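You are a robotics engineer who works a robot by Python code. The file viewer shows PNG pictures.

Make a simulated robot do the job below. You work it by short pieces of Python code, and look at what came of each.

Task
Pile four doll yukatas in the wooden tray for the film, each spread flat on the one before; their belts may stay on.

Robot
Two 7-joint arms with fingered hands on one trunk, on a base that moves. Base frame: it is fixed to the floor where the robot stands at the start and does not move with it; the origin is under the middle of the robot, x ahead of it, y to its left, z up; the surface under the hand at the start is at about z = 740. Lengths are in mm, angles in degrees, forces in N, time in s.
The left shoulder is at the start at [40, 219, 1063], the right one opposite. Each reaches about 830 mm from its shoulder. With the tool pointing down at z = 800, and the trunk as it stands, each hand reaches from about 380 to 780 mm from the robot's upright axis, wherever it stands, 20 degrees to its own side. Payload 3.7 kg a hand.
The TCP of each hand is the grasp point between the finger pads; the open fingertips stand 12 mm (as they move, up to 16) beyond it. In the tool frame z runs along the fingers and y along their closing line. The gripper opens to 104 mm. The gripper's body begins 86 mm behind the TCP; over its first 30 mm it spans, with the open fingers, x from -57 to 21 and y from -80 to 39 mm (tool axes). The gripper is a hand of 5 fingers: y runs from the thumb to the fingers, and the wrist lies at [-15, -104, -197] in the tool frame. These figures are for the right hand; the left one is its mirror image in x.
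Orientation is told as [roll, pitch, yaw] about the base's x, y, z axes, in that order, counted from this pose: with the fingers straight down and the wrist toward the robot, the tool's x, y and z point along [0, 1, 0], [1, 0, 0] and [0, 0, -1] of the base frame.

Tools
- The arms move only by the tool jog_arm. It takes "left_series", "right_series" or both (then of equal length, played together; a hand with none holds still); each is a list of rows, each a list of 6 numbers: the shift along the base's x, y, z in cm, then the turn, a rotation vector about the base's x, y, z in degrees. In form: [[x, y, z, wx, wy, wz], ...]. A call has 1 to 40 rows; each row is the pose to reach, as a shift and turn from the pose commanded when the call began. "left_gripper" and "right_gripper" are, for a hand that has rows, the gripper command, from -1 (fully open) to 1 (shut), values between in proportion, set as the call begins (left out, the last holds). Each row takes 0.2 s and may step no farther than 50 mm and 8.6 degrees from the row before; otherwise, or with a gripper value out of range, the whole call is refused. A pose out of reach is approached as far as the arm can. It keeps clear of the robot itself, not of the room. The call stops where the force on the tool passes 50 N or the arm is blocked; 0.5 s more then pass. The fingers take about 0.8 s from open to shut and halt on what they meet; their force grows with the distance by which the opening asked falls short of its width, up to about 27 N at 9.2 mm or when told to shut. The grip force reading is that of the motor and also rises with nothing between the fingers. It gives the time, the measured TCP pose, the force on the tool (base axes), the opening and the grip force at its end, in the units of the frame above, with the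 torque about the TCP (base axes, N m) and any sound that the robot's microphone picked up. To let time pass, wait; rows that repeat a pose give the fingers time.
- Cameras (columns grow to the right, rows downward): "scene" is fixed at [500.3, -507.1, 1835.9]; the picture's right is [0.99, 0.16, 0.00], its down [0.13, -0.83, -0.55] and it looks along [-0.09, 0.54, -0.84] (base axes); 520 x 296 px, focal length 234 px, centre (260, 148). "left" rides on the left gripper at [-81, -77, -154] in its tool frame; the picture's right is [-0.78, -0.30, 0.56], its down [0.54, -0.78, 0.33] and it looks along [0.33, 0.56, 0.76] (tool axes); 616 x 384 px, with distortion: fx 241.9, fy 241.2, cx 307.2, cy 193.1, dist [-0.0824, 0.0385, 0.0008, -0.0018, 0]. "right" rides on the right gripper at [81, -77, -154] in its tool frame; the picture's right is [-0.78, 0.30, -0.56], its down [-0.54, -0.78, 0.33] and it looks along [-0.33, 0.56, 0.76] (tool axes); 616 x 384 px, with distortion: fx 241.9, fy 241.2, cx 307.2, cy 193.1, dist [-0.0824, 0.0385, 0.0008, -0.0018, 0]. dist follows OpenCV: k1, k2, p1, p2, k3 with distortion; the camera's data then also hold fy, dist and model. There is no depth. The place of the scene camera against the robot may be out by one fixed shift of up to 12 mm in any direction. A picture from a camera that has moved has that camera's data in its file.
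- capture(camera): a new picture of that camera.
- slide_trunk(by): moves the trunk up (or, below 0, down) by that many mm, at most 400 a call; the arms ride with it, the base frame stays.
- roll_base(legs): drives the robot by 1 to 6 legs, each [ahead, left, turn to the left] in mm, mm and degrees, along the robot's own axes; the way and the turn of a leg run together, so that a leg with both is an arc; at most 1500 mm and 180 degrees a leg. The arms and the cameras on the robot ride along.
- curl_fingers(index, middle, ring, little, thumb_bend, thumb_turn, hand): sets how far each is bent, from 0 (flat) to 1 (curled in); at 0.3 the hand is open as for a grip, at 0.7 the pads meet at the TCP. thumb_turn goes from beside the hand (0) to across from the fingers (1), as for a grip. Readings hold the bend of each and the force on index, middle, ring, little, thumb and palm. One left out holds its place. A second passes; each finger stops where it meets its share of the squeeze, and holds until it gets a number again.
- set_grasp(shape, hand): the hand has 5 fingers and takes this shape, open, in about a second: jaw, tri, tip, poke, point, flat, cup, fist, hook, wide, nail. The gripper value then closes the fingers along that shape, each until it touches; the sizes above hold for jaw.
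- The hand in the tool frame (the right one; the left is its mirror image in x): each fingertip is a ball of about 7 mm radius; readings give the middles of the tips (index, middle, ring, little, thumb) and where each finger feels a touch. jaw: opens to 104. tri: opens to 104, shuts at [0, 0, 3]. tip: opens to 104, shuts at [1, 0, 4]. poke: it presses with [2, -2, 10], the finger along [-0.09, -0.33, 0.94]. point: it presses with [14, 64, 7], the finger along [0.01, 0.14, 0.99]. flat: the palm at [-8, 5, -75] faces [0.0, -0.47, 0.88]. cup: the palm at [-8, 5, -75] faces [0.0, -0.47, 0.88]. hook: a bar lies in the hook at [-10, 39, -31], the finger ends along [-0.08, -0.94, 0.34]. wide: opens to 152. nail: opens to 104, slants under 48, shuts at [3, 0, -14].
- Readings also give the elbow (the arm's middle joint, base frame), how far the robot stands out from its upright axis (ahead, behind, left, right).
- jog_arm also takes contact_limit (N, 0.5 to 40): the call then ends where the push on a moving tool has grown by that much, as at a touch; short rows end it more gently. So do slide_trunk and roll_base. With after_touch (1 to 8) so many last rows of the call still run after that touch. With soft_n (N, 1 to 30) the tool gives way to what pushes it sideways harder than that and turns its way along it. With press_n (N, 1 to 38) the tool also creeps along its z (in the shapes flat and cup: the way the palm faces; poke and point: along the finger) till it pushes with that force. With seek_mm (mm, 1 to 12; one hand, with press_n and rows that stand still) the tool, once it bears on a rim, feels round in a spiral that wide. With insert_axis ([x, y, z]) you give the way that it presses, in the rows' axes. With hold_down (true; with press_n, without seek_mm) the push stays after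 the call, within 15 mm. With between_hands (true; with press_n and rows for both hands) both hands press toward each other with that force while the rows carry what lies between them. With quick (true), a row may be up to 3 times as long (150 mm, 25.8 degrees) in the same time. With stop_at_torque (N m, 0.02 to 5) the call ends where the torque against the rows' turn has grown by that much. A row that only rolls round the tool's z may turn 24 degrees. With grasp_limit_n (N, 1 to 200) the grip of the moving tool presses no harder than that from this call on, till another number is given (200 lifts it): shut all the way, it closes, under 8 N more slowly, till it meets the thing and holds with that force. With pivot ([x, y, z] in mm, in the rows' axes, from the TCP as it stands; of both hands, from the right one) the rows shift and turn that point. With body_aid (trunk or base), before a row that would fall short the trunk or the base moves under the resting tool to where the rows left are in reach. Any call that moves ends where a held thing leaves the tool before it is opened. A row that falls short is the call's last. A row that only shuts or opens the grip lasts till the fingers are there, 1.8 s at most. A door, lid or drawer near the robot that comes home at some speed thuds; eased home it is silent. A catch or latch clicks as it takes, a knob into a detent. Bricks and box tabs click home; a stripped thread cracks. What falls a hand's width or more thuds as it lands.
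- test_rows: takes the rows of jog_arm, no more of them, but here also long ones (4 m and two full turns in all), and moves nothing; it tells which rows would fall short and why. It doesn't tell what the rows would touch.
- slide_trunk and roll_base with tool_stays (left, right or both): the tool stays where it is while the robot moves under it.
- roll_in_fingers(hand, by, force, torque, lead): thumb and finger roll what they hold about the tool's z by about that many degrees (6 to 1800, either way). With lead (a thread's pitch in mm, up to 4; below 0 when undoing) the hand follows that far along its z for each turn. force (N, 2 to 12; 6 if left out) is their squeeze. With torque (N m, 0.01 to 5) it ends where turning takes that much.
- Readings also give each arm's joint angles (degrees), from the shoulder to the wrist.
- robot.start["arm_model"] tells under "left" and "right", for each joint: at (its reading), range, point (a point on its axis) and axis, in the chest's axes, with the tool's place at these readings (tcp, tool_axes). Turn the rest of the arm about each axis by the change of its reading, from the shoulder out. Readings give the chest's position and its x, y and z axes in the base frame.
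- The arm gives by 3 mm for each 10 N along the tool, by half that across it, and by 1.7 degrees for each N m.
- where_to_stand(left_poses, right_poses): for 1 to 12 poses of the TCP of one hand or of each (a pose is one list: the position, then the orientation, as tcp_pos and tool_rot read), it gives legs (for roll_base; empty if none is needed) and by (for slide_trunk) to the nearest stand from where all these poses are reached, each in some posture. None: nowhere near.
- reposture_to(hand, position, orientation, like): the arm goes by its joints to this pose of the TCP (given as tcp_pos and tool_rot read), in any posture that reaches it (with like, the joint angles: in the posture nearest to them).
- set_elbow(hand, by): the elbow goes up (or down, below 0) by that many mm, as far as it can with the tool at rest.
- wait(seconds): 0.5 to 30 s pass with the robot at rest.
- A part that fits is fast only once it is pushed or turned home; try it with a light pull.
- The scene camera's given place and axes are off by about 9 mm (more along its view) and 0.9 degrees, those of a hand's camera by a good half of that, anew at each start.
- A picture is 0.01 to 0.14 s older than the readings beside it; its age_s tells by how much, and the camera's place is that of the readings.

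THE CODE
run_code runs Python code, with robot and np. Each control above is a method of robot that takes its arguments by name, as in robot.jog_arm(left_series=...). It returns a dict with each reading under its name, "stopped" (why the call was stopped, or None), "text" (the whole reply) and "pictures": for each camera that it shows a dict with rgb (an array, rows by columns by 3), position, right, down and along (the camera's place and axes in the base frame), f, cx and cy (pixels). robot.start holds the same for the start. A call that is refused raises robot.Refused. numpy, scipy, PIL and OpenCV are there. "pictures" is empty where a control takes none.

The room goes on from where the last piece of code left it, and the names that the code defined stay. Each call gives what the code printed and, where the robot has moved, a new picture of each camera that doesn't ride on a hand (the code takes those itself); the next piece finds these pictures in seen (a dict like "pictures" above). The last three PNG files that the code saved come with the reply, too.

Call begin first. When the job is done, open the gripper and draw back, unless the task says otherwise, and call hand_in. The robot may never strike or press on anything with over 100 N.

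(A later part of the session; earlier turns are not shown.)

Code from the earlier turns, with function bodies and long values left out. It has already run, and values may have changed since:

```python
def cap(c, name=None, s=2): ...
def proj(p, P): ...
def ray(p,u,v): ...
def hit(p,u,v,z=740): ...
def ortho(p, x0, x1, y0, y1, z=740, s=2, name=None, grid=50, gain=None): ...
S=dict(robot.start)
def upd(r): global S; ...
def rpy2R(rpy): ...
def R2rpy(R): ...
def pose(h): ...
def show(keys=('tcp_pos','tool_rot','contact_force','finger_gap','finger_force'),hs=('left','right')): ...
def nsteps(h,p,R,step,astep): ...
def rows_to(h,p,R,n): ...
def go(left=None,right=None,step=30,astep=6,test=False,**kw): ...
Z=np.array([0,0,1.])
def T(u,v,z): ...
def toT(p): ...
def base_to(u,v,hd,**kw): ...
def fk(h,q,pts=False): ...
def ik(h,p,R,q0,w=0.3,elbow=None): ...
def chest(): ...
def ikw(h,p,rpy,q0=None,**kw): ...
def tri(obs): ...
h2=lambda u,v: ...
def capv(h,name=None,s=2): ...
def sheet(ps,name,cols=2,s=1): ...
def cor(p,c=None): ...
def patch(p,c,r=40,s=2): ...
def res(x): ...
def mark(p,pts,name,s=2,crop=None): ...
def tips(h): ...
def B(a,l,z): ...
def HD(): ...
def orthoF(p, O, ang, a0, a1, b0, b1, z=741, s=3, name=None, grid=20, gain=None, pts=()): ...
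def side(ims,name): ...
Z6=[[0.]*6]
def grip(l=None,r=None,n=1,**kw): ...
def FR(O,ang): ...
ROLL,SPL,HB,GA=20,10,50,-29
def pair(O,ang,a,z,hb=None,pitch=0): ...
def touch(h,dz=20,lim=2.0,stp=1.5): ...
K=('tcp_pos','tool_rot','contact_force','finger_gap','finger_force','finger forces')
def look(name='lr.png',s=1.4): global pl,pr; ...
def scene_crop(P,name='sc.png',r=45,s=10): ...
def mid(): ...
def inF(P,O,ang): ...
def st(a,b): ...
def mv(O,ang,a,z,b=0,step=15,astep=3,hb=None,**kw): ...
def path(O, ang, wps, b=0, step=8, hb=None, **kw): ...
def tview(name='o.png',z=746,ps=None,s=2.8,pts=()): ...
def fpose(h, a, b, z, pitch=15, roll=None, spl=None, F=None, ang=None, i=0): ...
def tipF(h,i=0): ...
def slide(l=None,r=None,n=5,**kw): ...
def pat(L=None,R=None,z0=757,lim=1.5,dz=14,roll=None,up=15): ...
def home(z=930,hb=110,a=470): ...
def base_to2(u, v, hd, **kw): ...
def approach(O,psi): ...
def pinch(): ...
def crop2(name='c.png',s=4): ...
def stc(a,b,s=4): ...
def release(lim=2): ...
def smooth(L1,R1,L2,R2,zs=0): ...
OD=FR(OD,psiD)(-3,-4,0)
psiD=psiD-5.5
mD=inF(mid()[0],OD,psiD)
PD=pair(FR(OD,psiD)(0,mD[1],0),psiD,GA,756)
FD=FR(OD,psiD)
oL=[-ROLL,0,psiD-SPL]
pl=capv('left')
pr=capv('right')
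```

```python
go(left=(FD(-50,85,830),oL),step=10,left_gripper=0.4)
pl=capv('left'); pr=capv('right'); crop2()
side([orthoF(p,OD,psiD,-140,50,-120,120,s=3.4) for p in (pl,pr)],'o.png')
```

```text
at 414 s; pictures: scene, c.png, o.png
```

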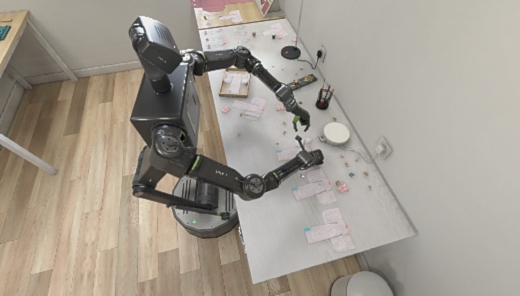

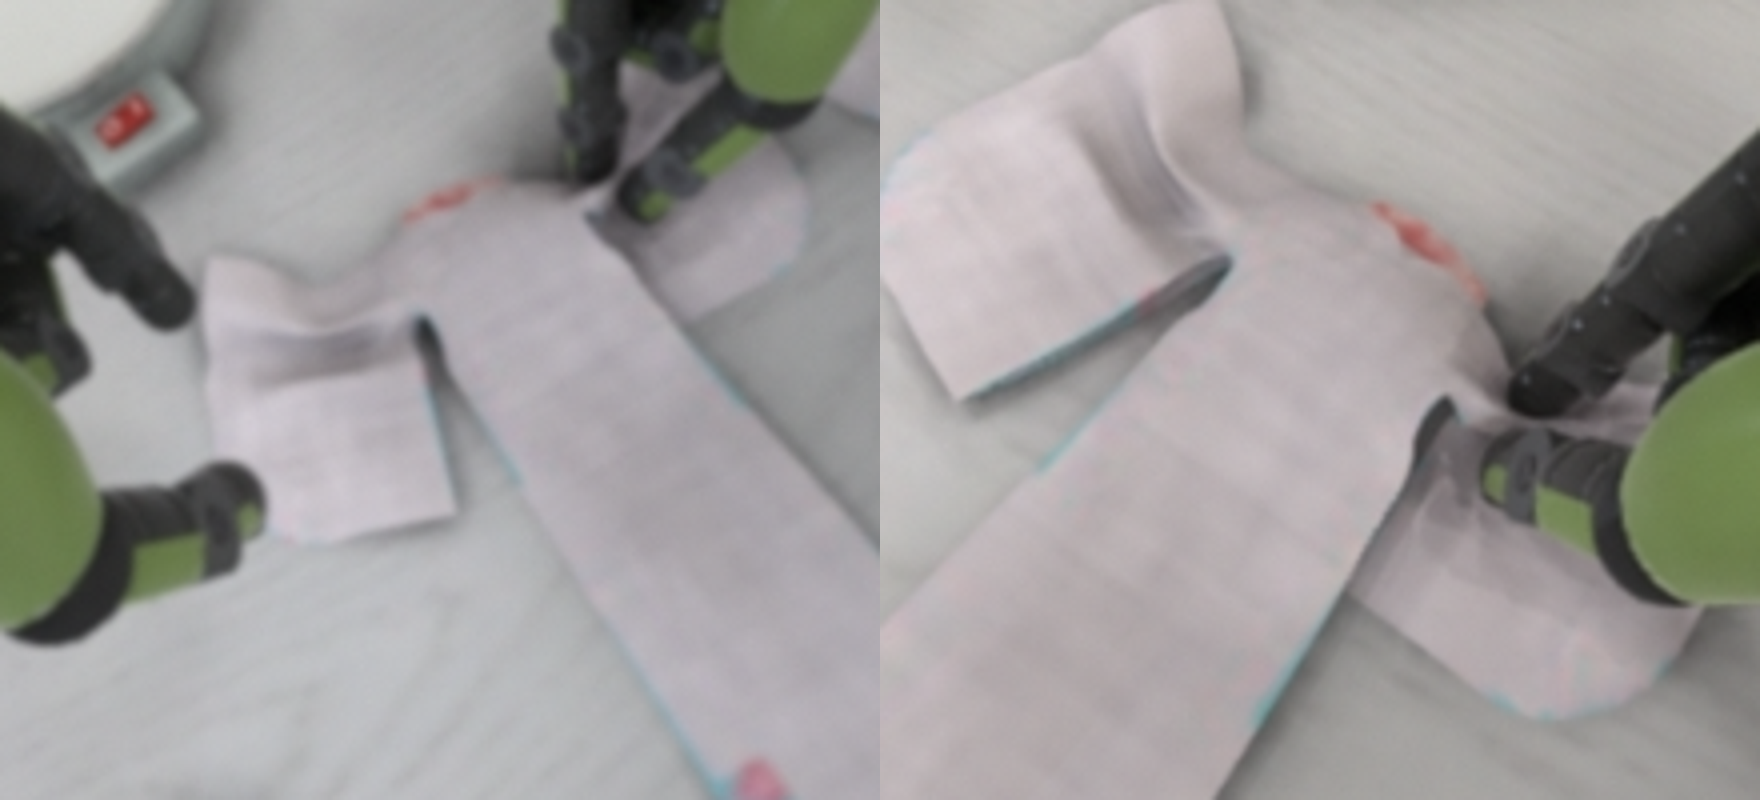

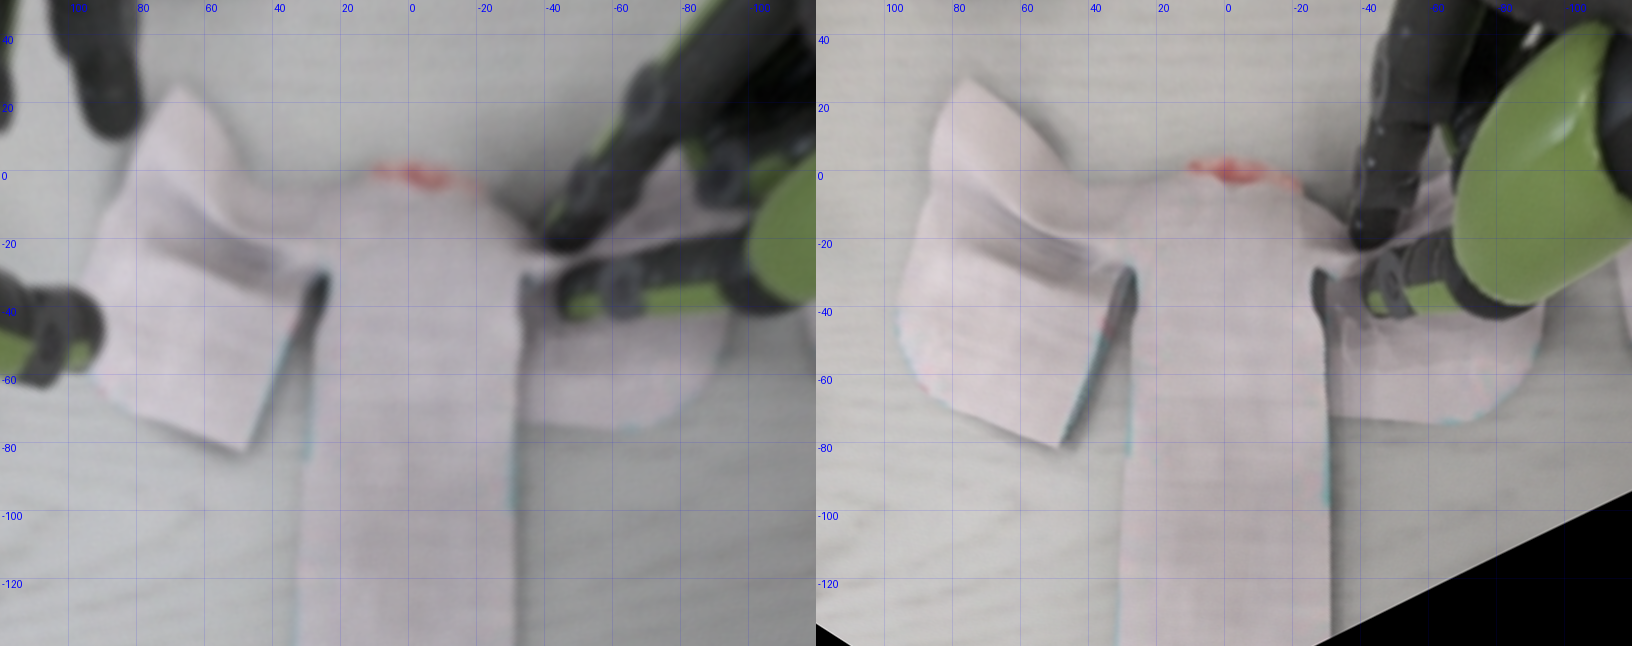

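```python
def fD(a,b,z,**k): return fpose('left',a,b,z,F=FD,ang=psiD,**k)
def tipD(i=0): return inF(tips('left')[i]-7*Z,OD,psiD)
def slD(d,n):
    w=FD(*d)-FD(0,0,0); r=upd(robot.jog_arm(left_series=[list(np.r_[w*i/n/10,0,0,0]) for i in range(1,n+1)])); print(tipD(),S['left_contact_force'],r['stopped'])
go(left=fD(-52,70,775),step=15,astep=4)
go(left=fD(-52,70,751),step=8)
touch('left',dz=14,lim=2,stp=1); print(tipD())
slD((-17,-6,-0.3),8)
slD((0,0,22),4)
go(left=fD(-22,50,765),step=10)
go(left=fD(-22,50,750),step=4); touch('left',dz=14,lim=2,stp=1); print(tipD())
slD((0,0,22),4)
go(left=(FD(-50,85,830),oL),step=15,astep=4)
pl=capv('left'); pr=capv('right'); crop2()
side([orthoF(p,OD,psiD,-140,50,-120,120,s=3.4) for p in (pl,pr)],'o.png')
```

```text
left stopped in row 14 (left hand): the force on the tool changed by as much as was asked; the commanded pose now lies on the row's line, as far along as the tool got [578.4, 257.7, 758.5] [0.6, -0.3, 1.1] [0.0, 0.1, 0.1, 0.1, 0.1, 0.0] tipz [748.5 762. ]
[-50.   73.5 741.5]
[-66.7  67.  741.3] [0.4, 0.2, 2.1] None
[-66.1  65.3 764.6] [-0.1, -0.2, 0.1] None
left stopped in row 10 (left hand): the force on the tool changed by as much as was asked; the commanded pose now lies on the row's line, as far along as the tool got [612.6, 246.8, 759.3] [-0.3, 0.5, 1.1] [0.0, 0.1, 0.0, 0.1, 0.0, 0.1] tipz [751.  762.6]
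[-21.9  53.  744. ]
[-20.6  53.  765.5] [0.3, 0.2, -0.2] None
at 430 s; pictures: scene, c.png, o.png
```

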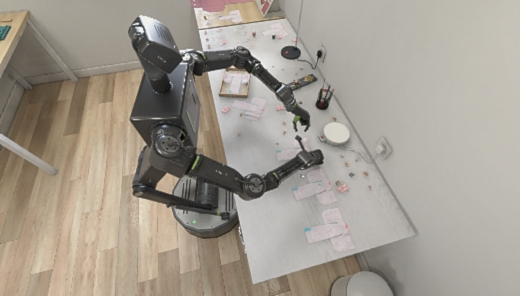

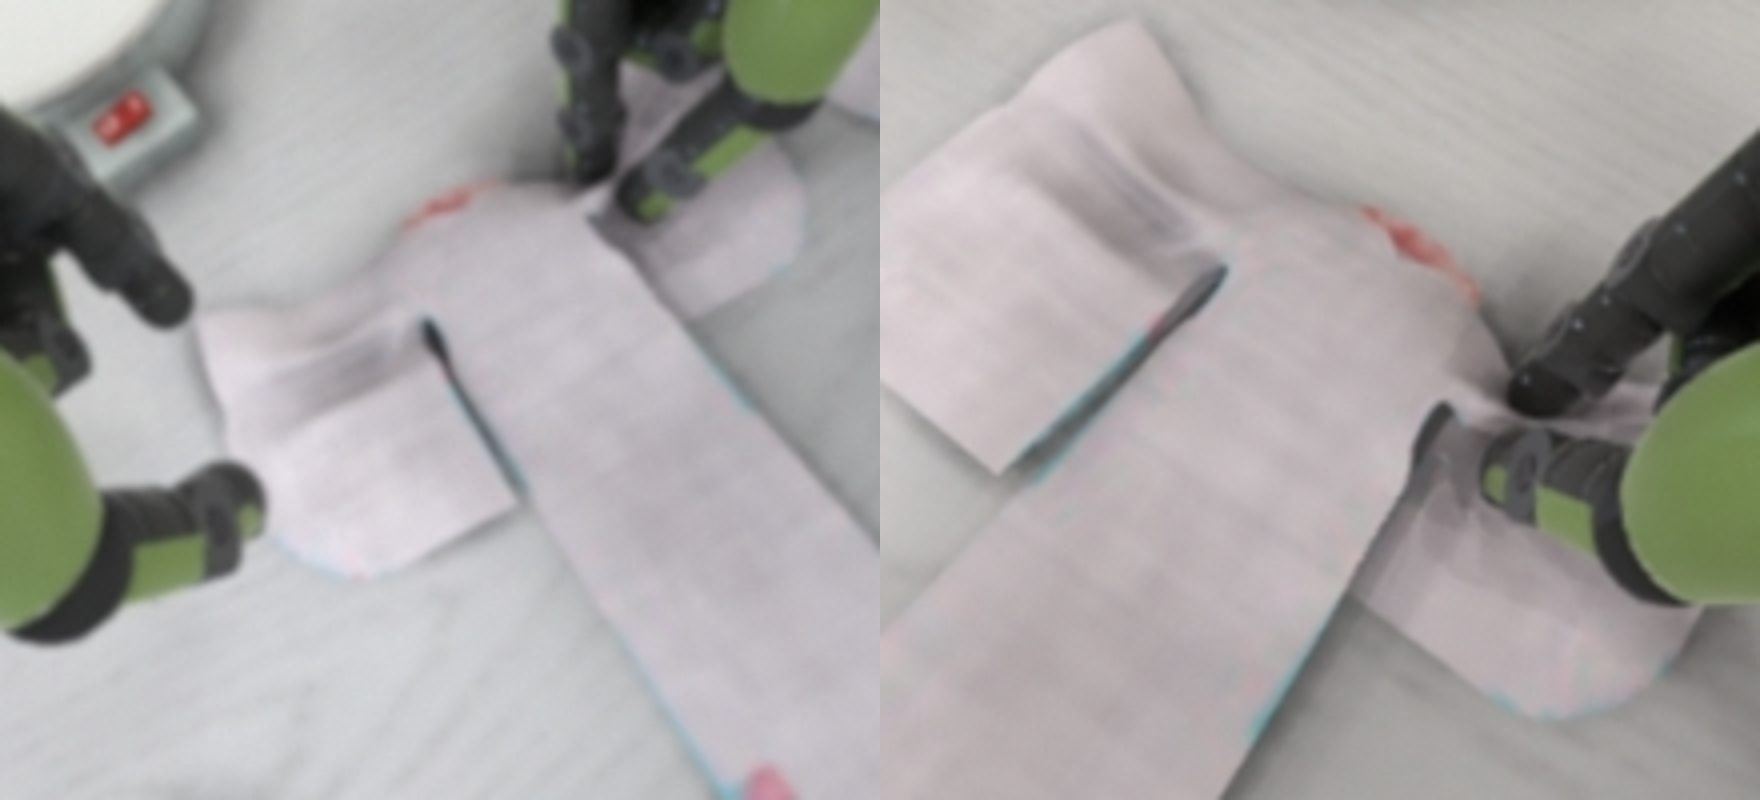

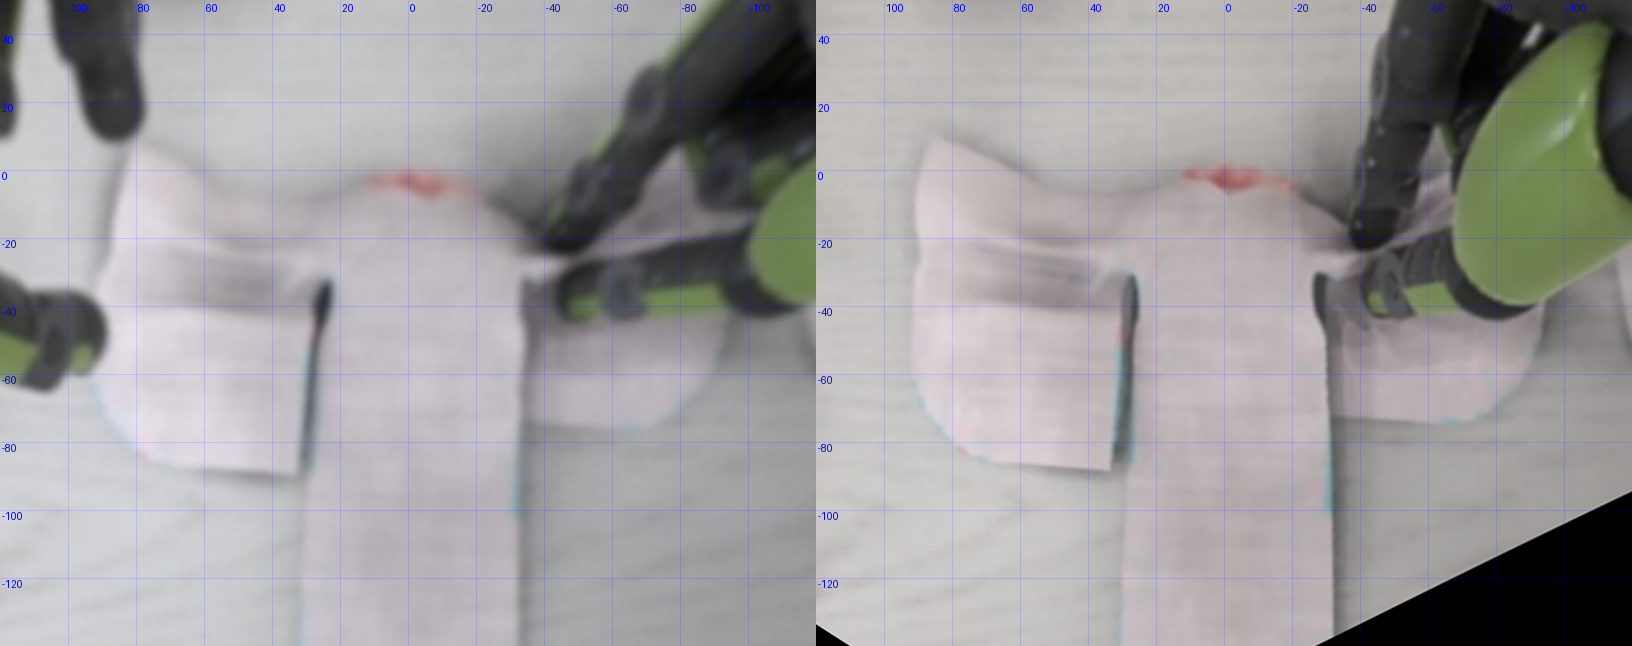

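```python
touch('right',dz=8,lim=2,stp=1)
grip(r=0.7,n=3); grip(r=0.4,n=3)
go(right=(pose('right')[0]+Z*25,None),step=6)
go(**pair(OD,psiD,-20,830,hb=85),step=15)
pl=capv('left'); pr=capv('right'); crop2()
side([orthoF(p,OD,psiD,-140,50,-120,120,s=3.4) for p in (pl,pr)],'o.png')
def fR(a,b,z,**k): return fpose('right',a,b,z,F=FD,ang=psiD,**k)
go(left=fD(-52,62,752,roll=30,spl=25),right=fR(-11,42,752,roll=32,spl=25),test=True)
```

```text
right stopped in row 5 (right hand): the force on the tool changed by as much as was asked; the commanded pose now lies on the row's line, as far along as the tool got [661.9, 152.7, 754.5] [-0.5, -0.2, 2.0] [0.0, 0.0, 0.0, 0.1, 0.0, 0.0] tipz [749.9 751.4]
right hand would fall short: row 4, 5 (row 4: joint 4 at its end (1 is at the shoulder); short by 9.0 mm and 2.0 degrees; the last pose is in reach with the trunk moved by -150.0 mm; with body_aid the robot looks for a place from which the rows are in reach)
left fingertips at the last pose, as now bent (base frame): [[600.0, 247.0, 760.0], [587.0, 282.0, 805.0], [586.0, 300.0, 805.0], [586.0, 314.0, 805.0], [555.0, 252.0, 772.0]]
right fingertips at the last pose, as now bent (base frame): [[645.0, 243.0, 760.0], [660.0, 209.0, 804.0], [669.0, 193.0, 804.0], [678.0, 184.0, 804.0], [615.0, 213.0, 773.0]]
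at 437 s; pictures: scene, c.png, o.png
```

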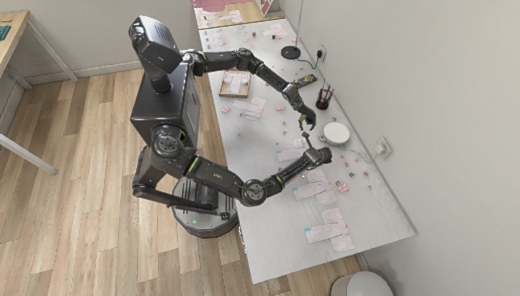

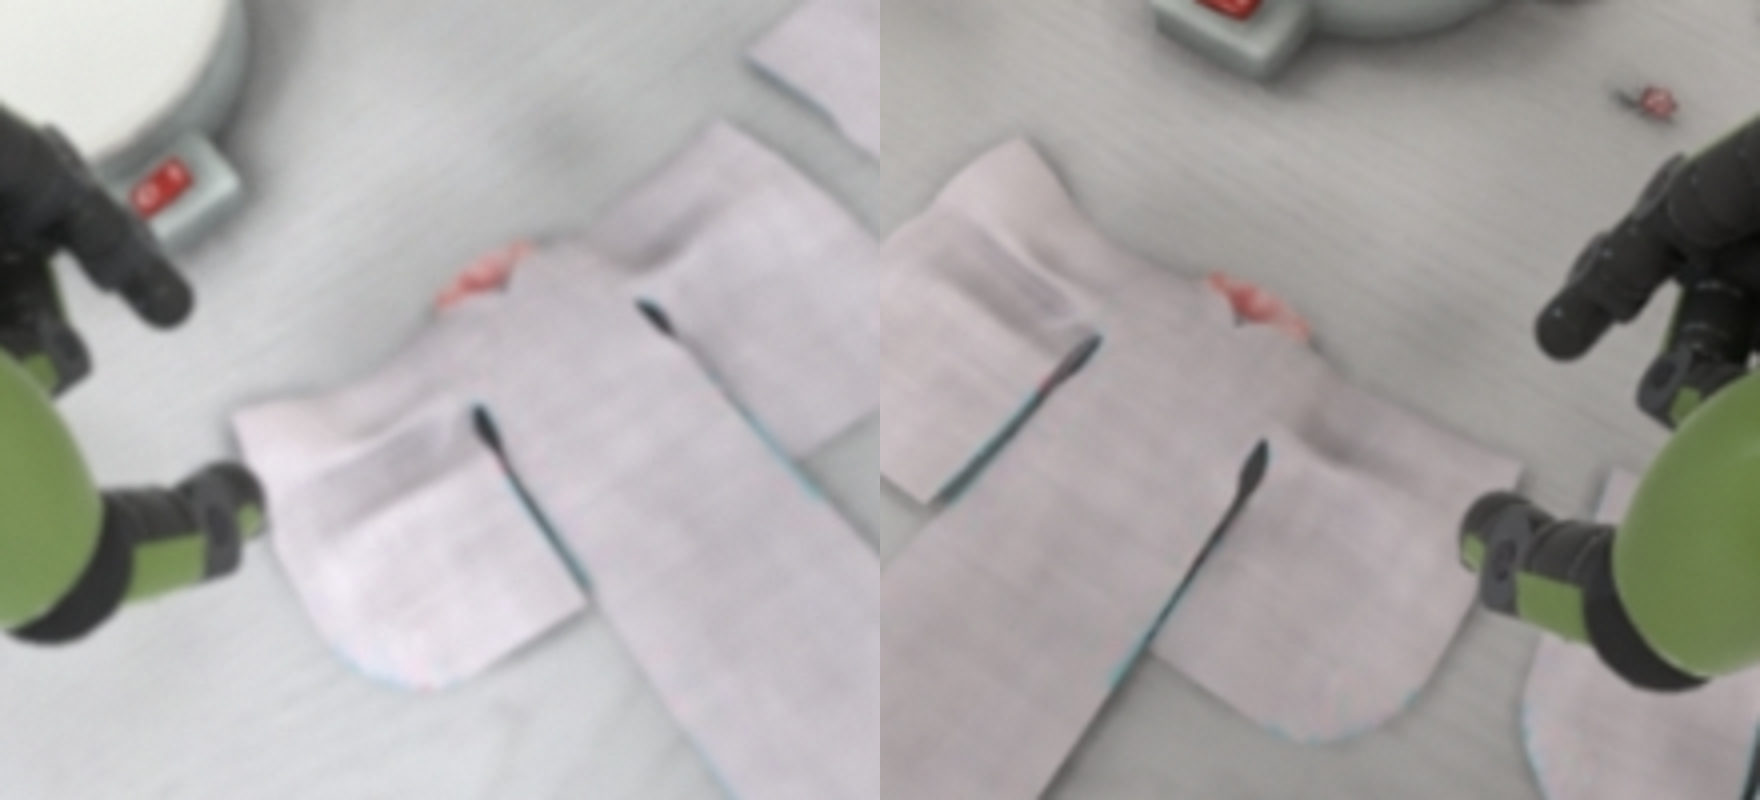

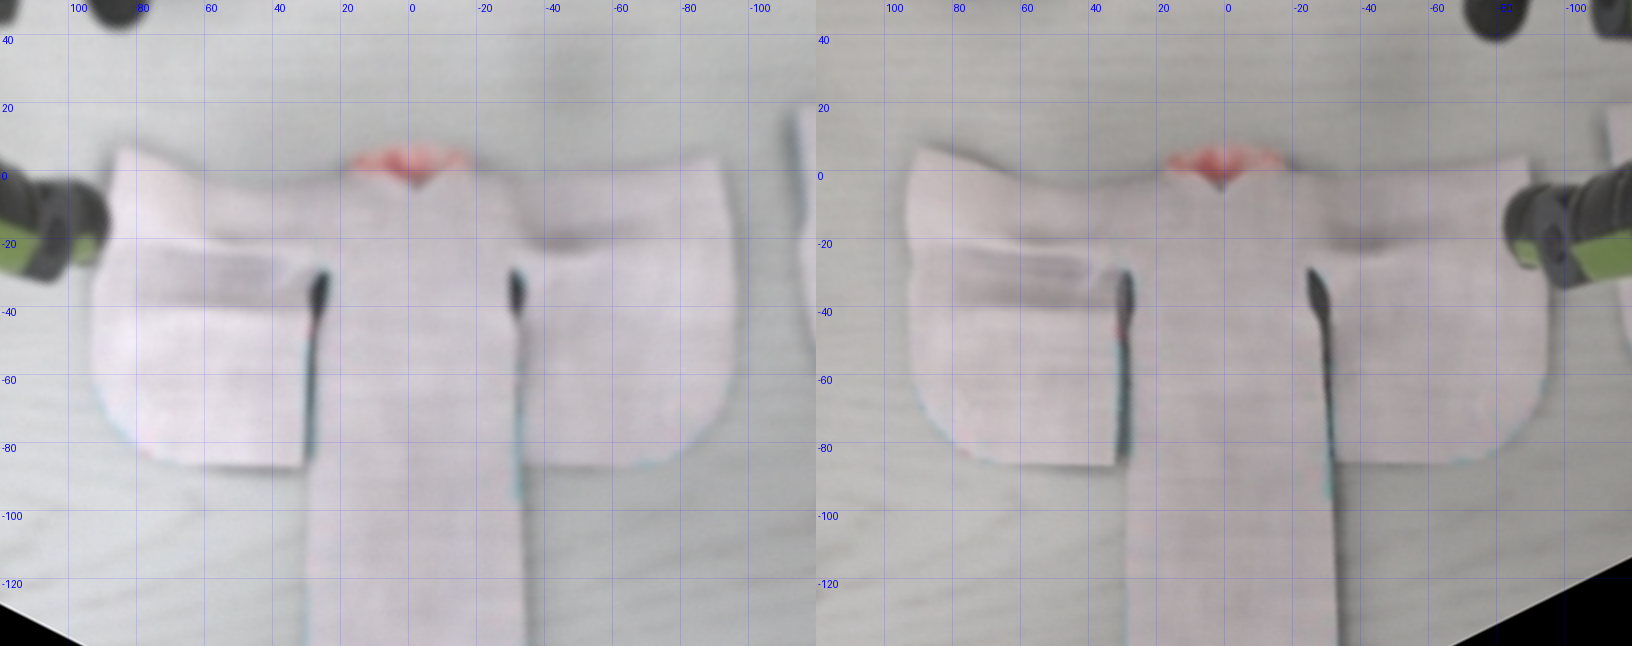

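```python
go(**pair(OD,psiD,-90,880,hb=85),step=20)
base_to2(80,25,23)
go(left=fD(-52,62,752,roll=30,spl=25),right=fR(-11,42,752,roll=32,spl=25),test=True)
go(left=(FD(-30,130,830),[-10,10,psiD-85]),right=(FD(-60,-90,850),[ROLL,0,psiD+SPL]),test=True)
```

```text
base uv [75.9 29.5] 23.1 None
every row is in reach
left fingertips at the last pose, as now bent (base frame): [[600.0, 248.0, 759.0], [587.0, 282.0, 804.0], [586.0, 300.0, 804.0], [586.0, 314.0, 804.0], [555.0, 252.0, 772.0]]
right fingertips at the last pose, as now bent (base frame): [[645.0, 242.0, 760.0], [659.0, 208.0, 803.0], [669.0, 192.0, 803.0], [677.0, 182.0, 803.0], [615.0, 212.0, 772.0]]
left hand would fall short: row 15 (row 15: the arm is stretched; short by 8.0 mm and 6.0 degrees; no clear posture reaches the last pose from here; it does with the base 100.0 mm ahead and 0.0 to the left; it does with the tool turned by [12.0, -27.0, -5.0] degrees about the base axes; with body_aid the robot looks for a place from which the rows are in reach)
left fingertips at the last pose, as now bent (base frame): [[606.0, 299.0, 822.0], [615.0, 323.0, 874.0], [630.0, 332.0, 880.0], [641.0, 338.0, 885.0], [587.0, 341.0, 831.0]]
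right fingertips at the last pose, as now bent (base frame): [[662.0, 114.0, 847.0], [653.0, 79.0, 892.0], [658.0, 61.0, 894.0], [664.0, 50.0, 897.0], [623.0, 91.0, 848.0]]
at 440 s; pictures: scene
```

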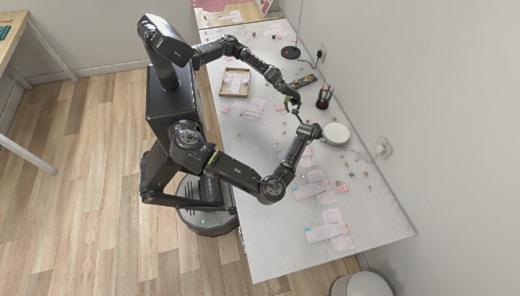

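```python
kL=dict(roll=30,spl=25); kR=dict(roll=32,spl=25)
go(left=fD(-56,100,800,**kL),right=fR(-11,20,800,**kR),step=15,astep=4)
go(left=fD(-56,70,770,**kL),right=fR(-11,46,765,**kR),step=10)
go(left=fD(-56,60,753,**kL),right=fR(-11,46,753,**kR),step=6)
touch('right',dz=15,lim=2.5,stp=1); touch('left',dz=15,lim=2,stp=1)
print(inF(tips('right')[0]-7*Z,OD,psiD),tipD())
look()
side([orthoF(p,OD,psiD,-140,50,-120,120,s=3.4) for p in (pl,pr)],'o.png')
```

```text
right stopped in row 14 (right hand): the force on the tool changed by as much as was asked; the commanded pose now lies on the row's line, as far along as the tool got [629.3, 229.6, 757.0] [-1.2, -0.3, 2.5] [0.0, 0.0, 0.0, 0.1, 0.0, 0.1] tipz [747.8 760.7]
left stopped in row 12 (left hand): the force on the tool changed by as much as was asked; the commanded pose now lies on the row's line, as far along as the tool got [575.2, 249.6, 757.9] [0.7, -0.7, 1.0] [0.1, 0.1, 0.0, 0.0, 0.0, 0.0] tipz [748.5 761.6]
[-11.1  46.6 741.7] [-57.5  62.3 741.5]
at 451 s; pictures: scene, lr.png, o.png
```

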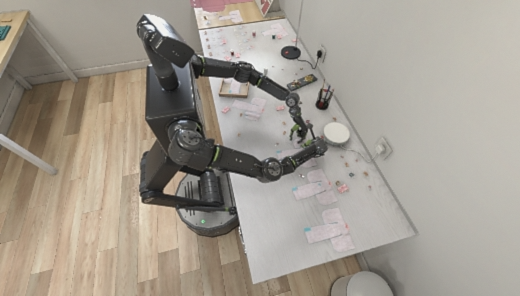

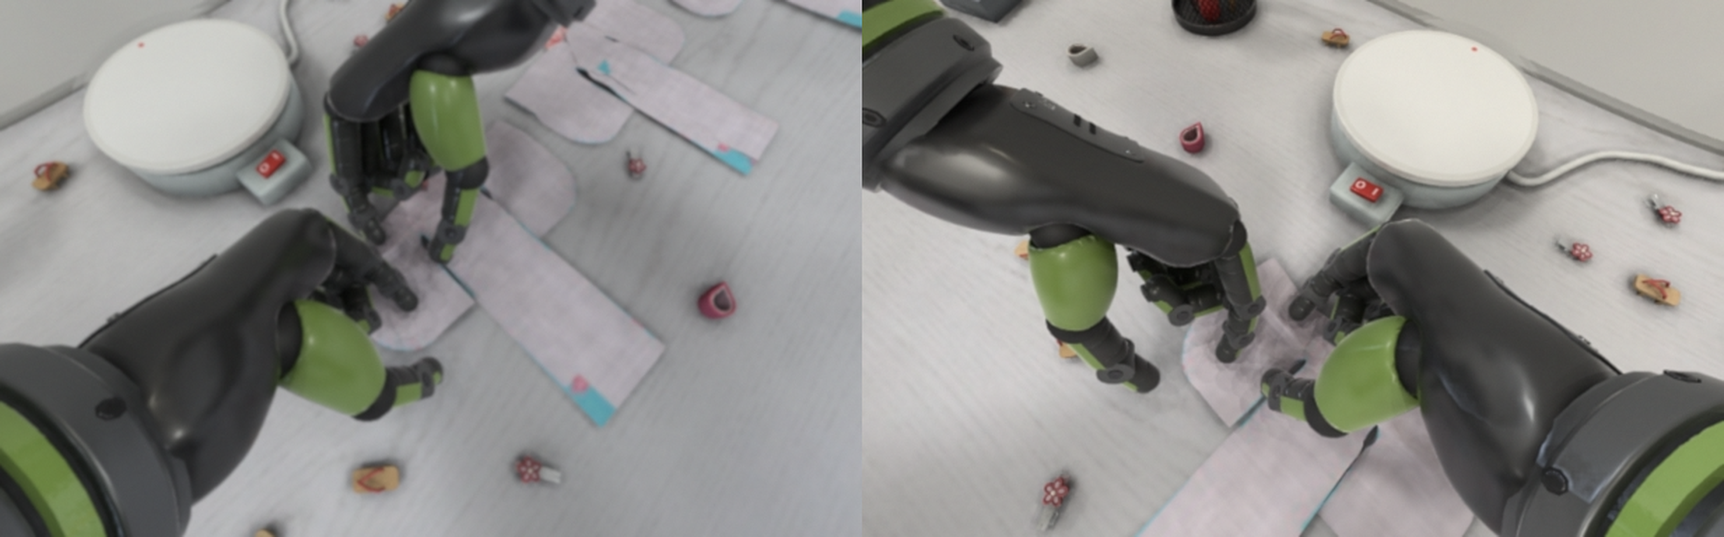

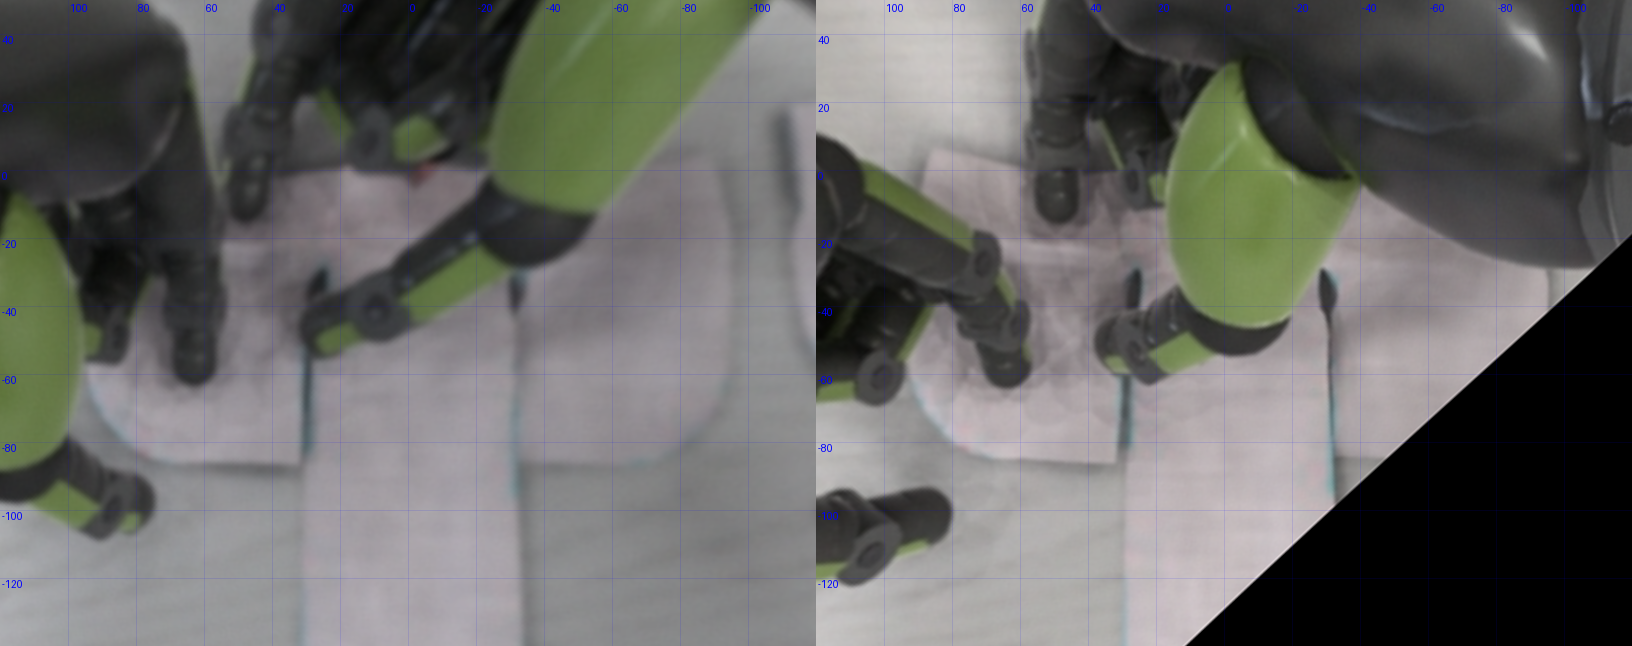

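```python
slD((-8,0,-0.3),6)
w=np.array([0,0,2.2,0,0,0])
upd(robot.jog_arm(left_series=[list(w*i/4) for i in range(1,5)],right_series=[list(w*i/4) for i in range(1,5)]))
go(left=fD(-56,100,800,**kL),right=fR(-11,0,800,**kR),step=15)
go(**pair(OD,psiD,-20,830,hb=85),step=15,astep=4)
pl=capv('left'); pr=capv('right'); crop2()
side([orthoF(p,OD,psiD,-140,50,-120,120,s=3.4) for p in (pl,pr)],'o.png')
```

```text
[-66.9  61.7 743. ] [0.8, -0.6, 0.8] None
!! right err [ 1.6  2.4 -1. ] None
at 458 s; pictures: scene, c.png, o.png
```

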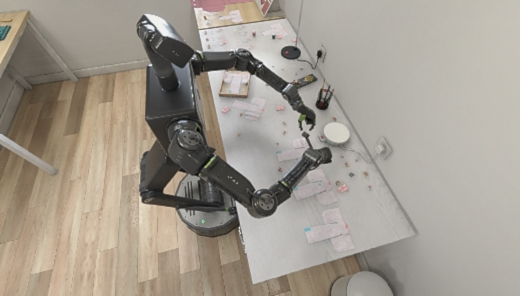

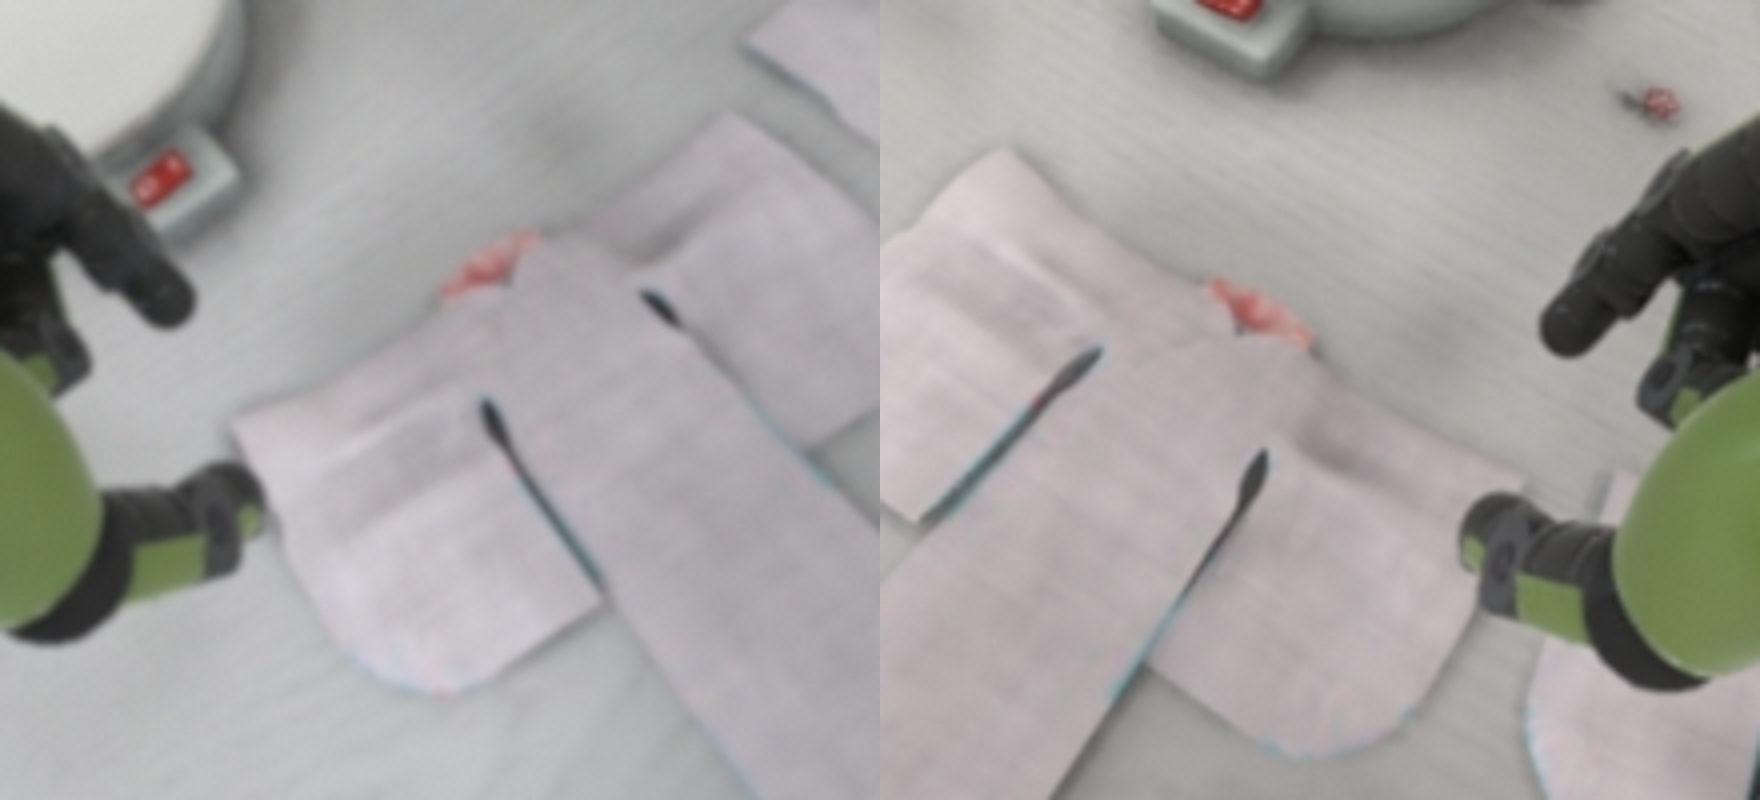

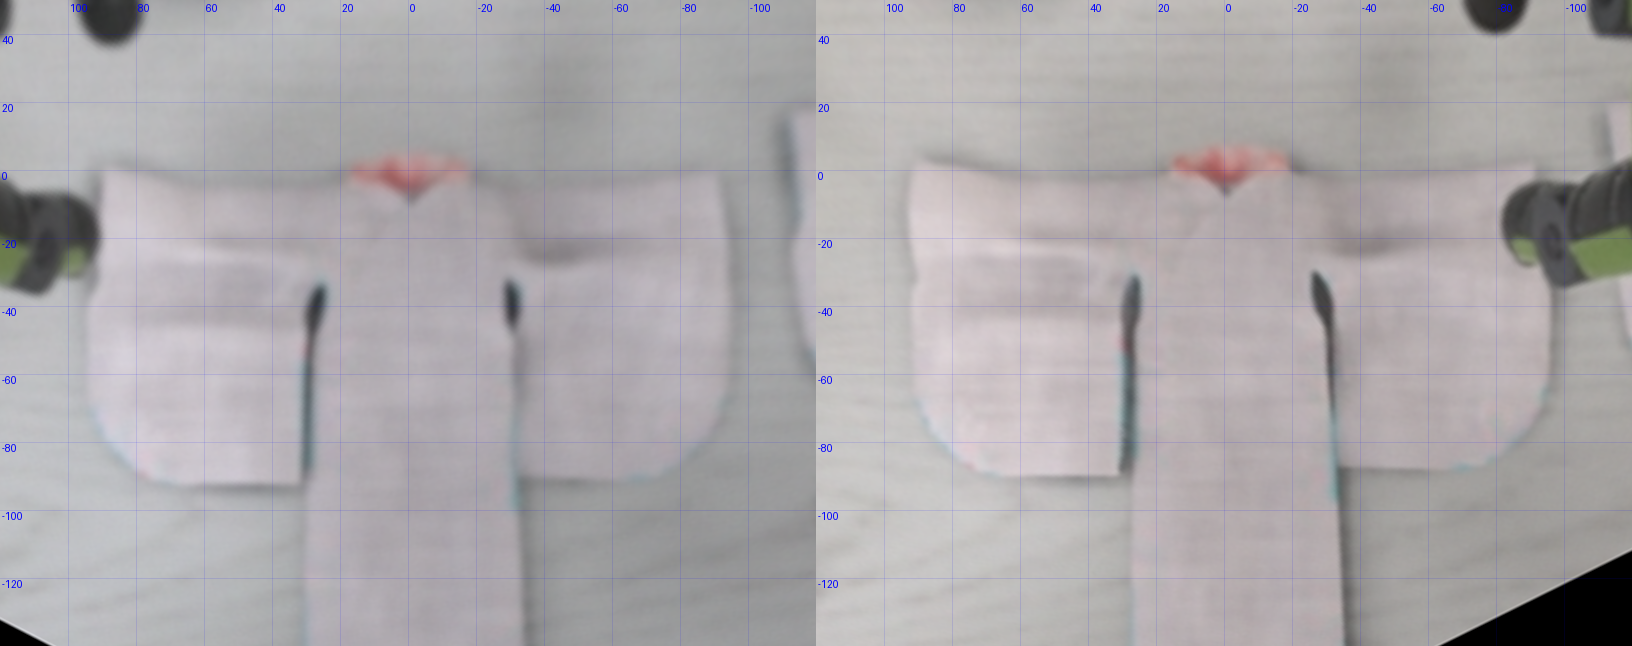

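```python
HB=50; GD=-31
go(**pair(OD,psiD,GD,785),step=15)
go(**pair(OD,psiD,GD,763,pitch=0.5),step=8)
go(**pair(OD,psiD,GD,760,pitch=0.5),step=8)
def bal(n=5):
    acc={h:[] for h in ('left','right')}
    for k in range(n):
        upd(robot.wait(seconds=0.5))
        for h in acc: acc[h].append(np.r_[S[h+'_contact_force'],S[h+'_ft_torque']])
    return {h:np.mean(acc[h],0) for h in acc}
b0=bal(); print(b0)
touch('left',dz=13,stp=1); touch('right',dz=13,stp=1)
upd(robot.jog_arm(left_series=Z6*6,right_series=Z6*6,press_n=4)); show(K)
def cop():
    b=bal(); out={}
    for h in b:
        d=b[h]-b0[h]; y=pose(h)[1][:,1]; y[2]=0; y/=np.linalg.norm(y); lat=np.cross(Z,y)
        out[h]=-(d[3:]@lat*1000+10*(d[:3]@y))/max(d[2],0.5); print(h,'F',d[:3].round(1),'load point along closing line (mm)',round(out[h],1),S[h+'_tool_rot'],S[h+'_tcp_pos'])
    return out
cop()
print([inF(tips(h)[i],OD,psiD) for h in ('left','right') for i in (0,4)])
pl=capv('left'); pr=capv('right'); crop2()
```

```text
{'left': array([-0.1  ,  0.08 ,  0.1  ,  0.   ,  0.006, -0.002]), 'right': array([ 0.14 , -0.32 , -0.04 , -0.014, -0.   ,  0.   ])}
left stopped in row 10 (left hand): the force on the tool changed by as much as was asked; the commanded pose now lies on the row's line, as far along as the tool got [625.7, 243.3, 752.8] [0.5, -0.1, 1.1] [0.1, 0.1, 0.0, 0.0, 0.0, 0.0] tipz [748.4 749.1]
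right stopped in row 11 (right hand): the force on the tool changed by as much as was asked; the commanded pose now lies on the row's line, as far along as the tool got [660.9, 147.7, 753.5] [0.3, 0.4, 0.8] [0.0, 0.0, 0.0, 0.0, 0.1, 0.1] tipz [749.7 751.7]
t 469.8 stopped None base [57.8, 57.3, 23.1]
  left {'tcp_pos': [625.7, 243.1, 752.4], 'tool_rot': [-20.1, 0.6, 9.8], 'contact_force': [-0.4, 0.7, 4.6], 'finger_gap': 23.8, 'finger_force': 0.9, 'finger forces': [0.1, 0.1, 0.0, 0.0, 0.1, 0.0]}
  right {'tcp_pos': [659.5, 148.9, 753.2], 'tool_rot': [20.3, 0.6, 29.7], 'contact_force': [1.0, -1.2, 4.4], 'finger_gap': 34.2, 'finger_force': 6.4, 'finger forces': [0.1, 0.0, 0.0, 0.1, 1.4, 0.0]}
left F [-0.5  0.6  3.9] load point along closing line (mm) -2.3 [-20.1, 0.6, 9.8] [625.8, 243.1, 752.4]
right F [0.3 0.5 3.5] load point along closing line (mm) 2.2 [20.3, 0.6, 29.7] [658.5, 151.2, 751.5]
[array([-14.6,  44.9, 750.5]), array([-46.5,  51.3, 750.1]), array([-15.6, -44.5, 748.2]), array([-44.6, -48.8, 749.6])]
at 472 s; pictures: scene, c.png
```

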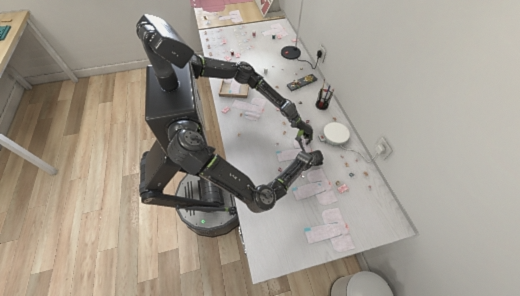

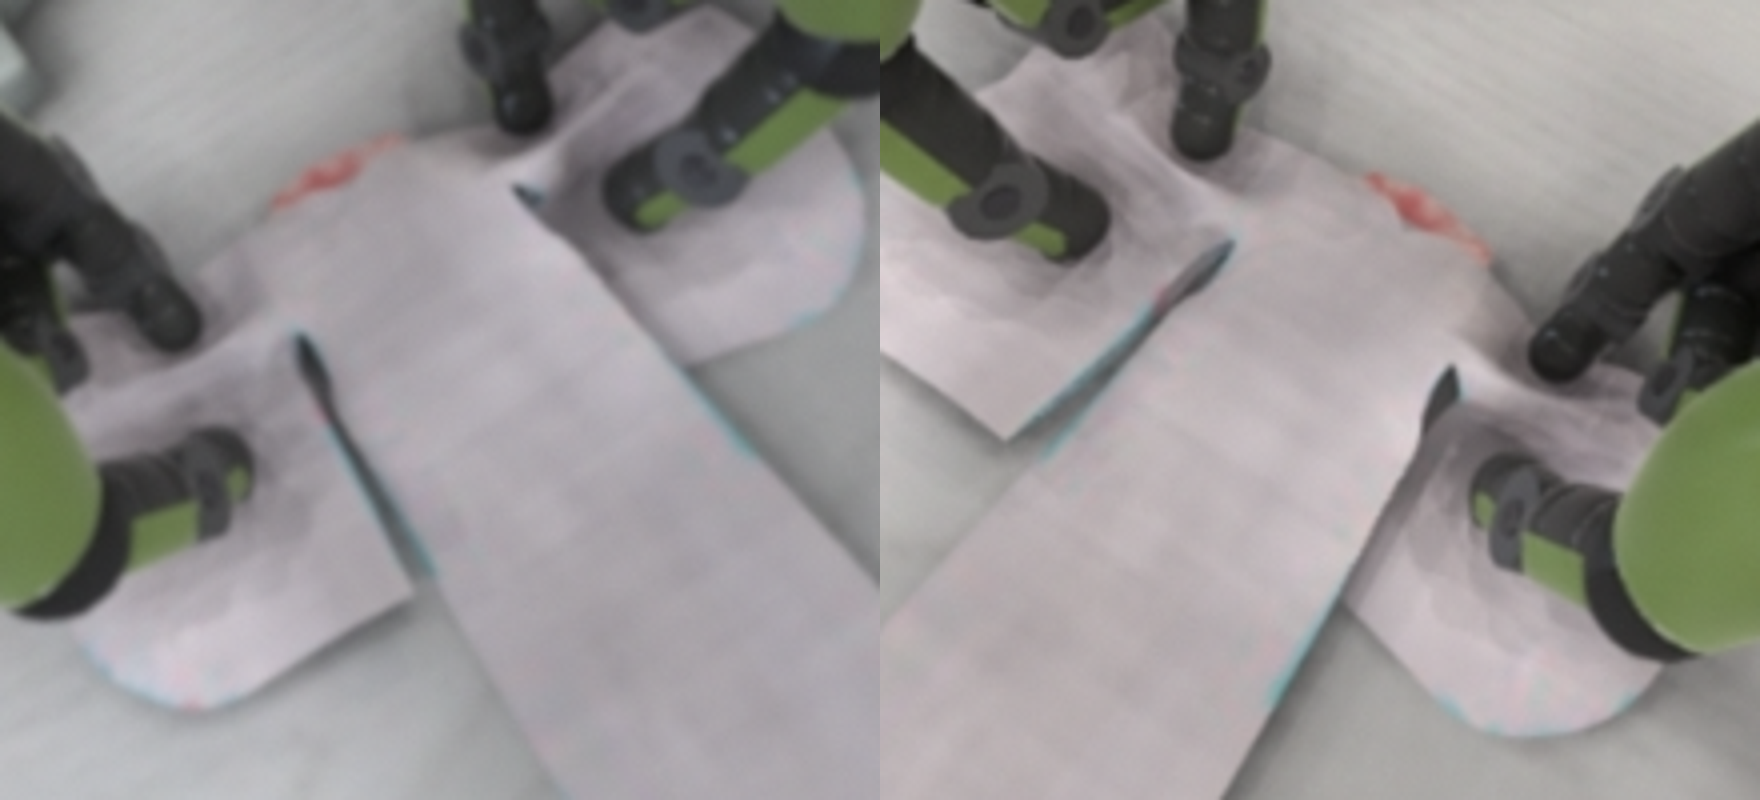

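```python
upd(robot.jog_arm(left_series=Z6*8,right_series=Z6*8,left_gripper=1,right_gripper=1,press_n=4,grasp_limit_n=9)); show(K)
print([inF(tips(h)[i],OD,psiD) for h in ('left','right') for i in (0,4)])
print(S['left_fingertips'],S['right_fingertips'])
pl=capv('left'); pr=capv('right'); crop2()
```

```text
t 474.6 stopped None base [57.8, 57.3, 23.1]
  left {'tcp_pos': [625.9, 241.5, 750.0], 'tool_rot': [-20.1, 0.6, 9.8], 'contact_force': [-0.7, -0.1, 5.0], 'finger_gap': 13.0, 'finger_force': 9.3, 'finger forces': [0.0, 0.0, 0.0, 0.0, 0.0, 0.0]}
  right {'tcp_pos': [657.9, 151.2, 750.9], 'tool_rot': [20.2, 0.5, 29.7], 'contact_force': [0.5, -0.3, 5.0], 'finger_gap': 7.5, 'finger_force': 8.4, 'finger forces': [0.0, 0.0, 0.0, 0.0, 1.4, 0.0]}
[array([-23.4,  43.8, 749. ]), array([-37.5,  47. , 749.7]), array([-24.8, -45.1, 748.5]), array([-39.4, -47.9, 749.3])]
[[-1.9, 7.8, 1.7], [7.7, -1.7, -58.8], [24.8, -3.6, -66.3], [36.3, -5.5, -70.9], [-1.4, -6.7, 0.9]] [[1.2, 6.6, 2.9], [-8.3, -3.1, -58.6], [-25.3, -4.5, -64.7], [-37.6, -5.1, -70.2], [1.2, -8.2, 2.2]]
at 475 s; pictures: scene, c.png
```

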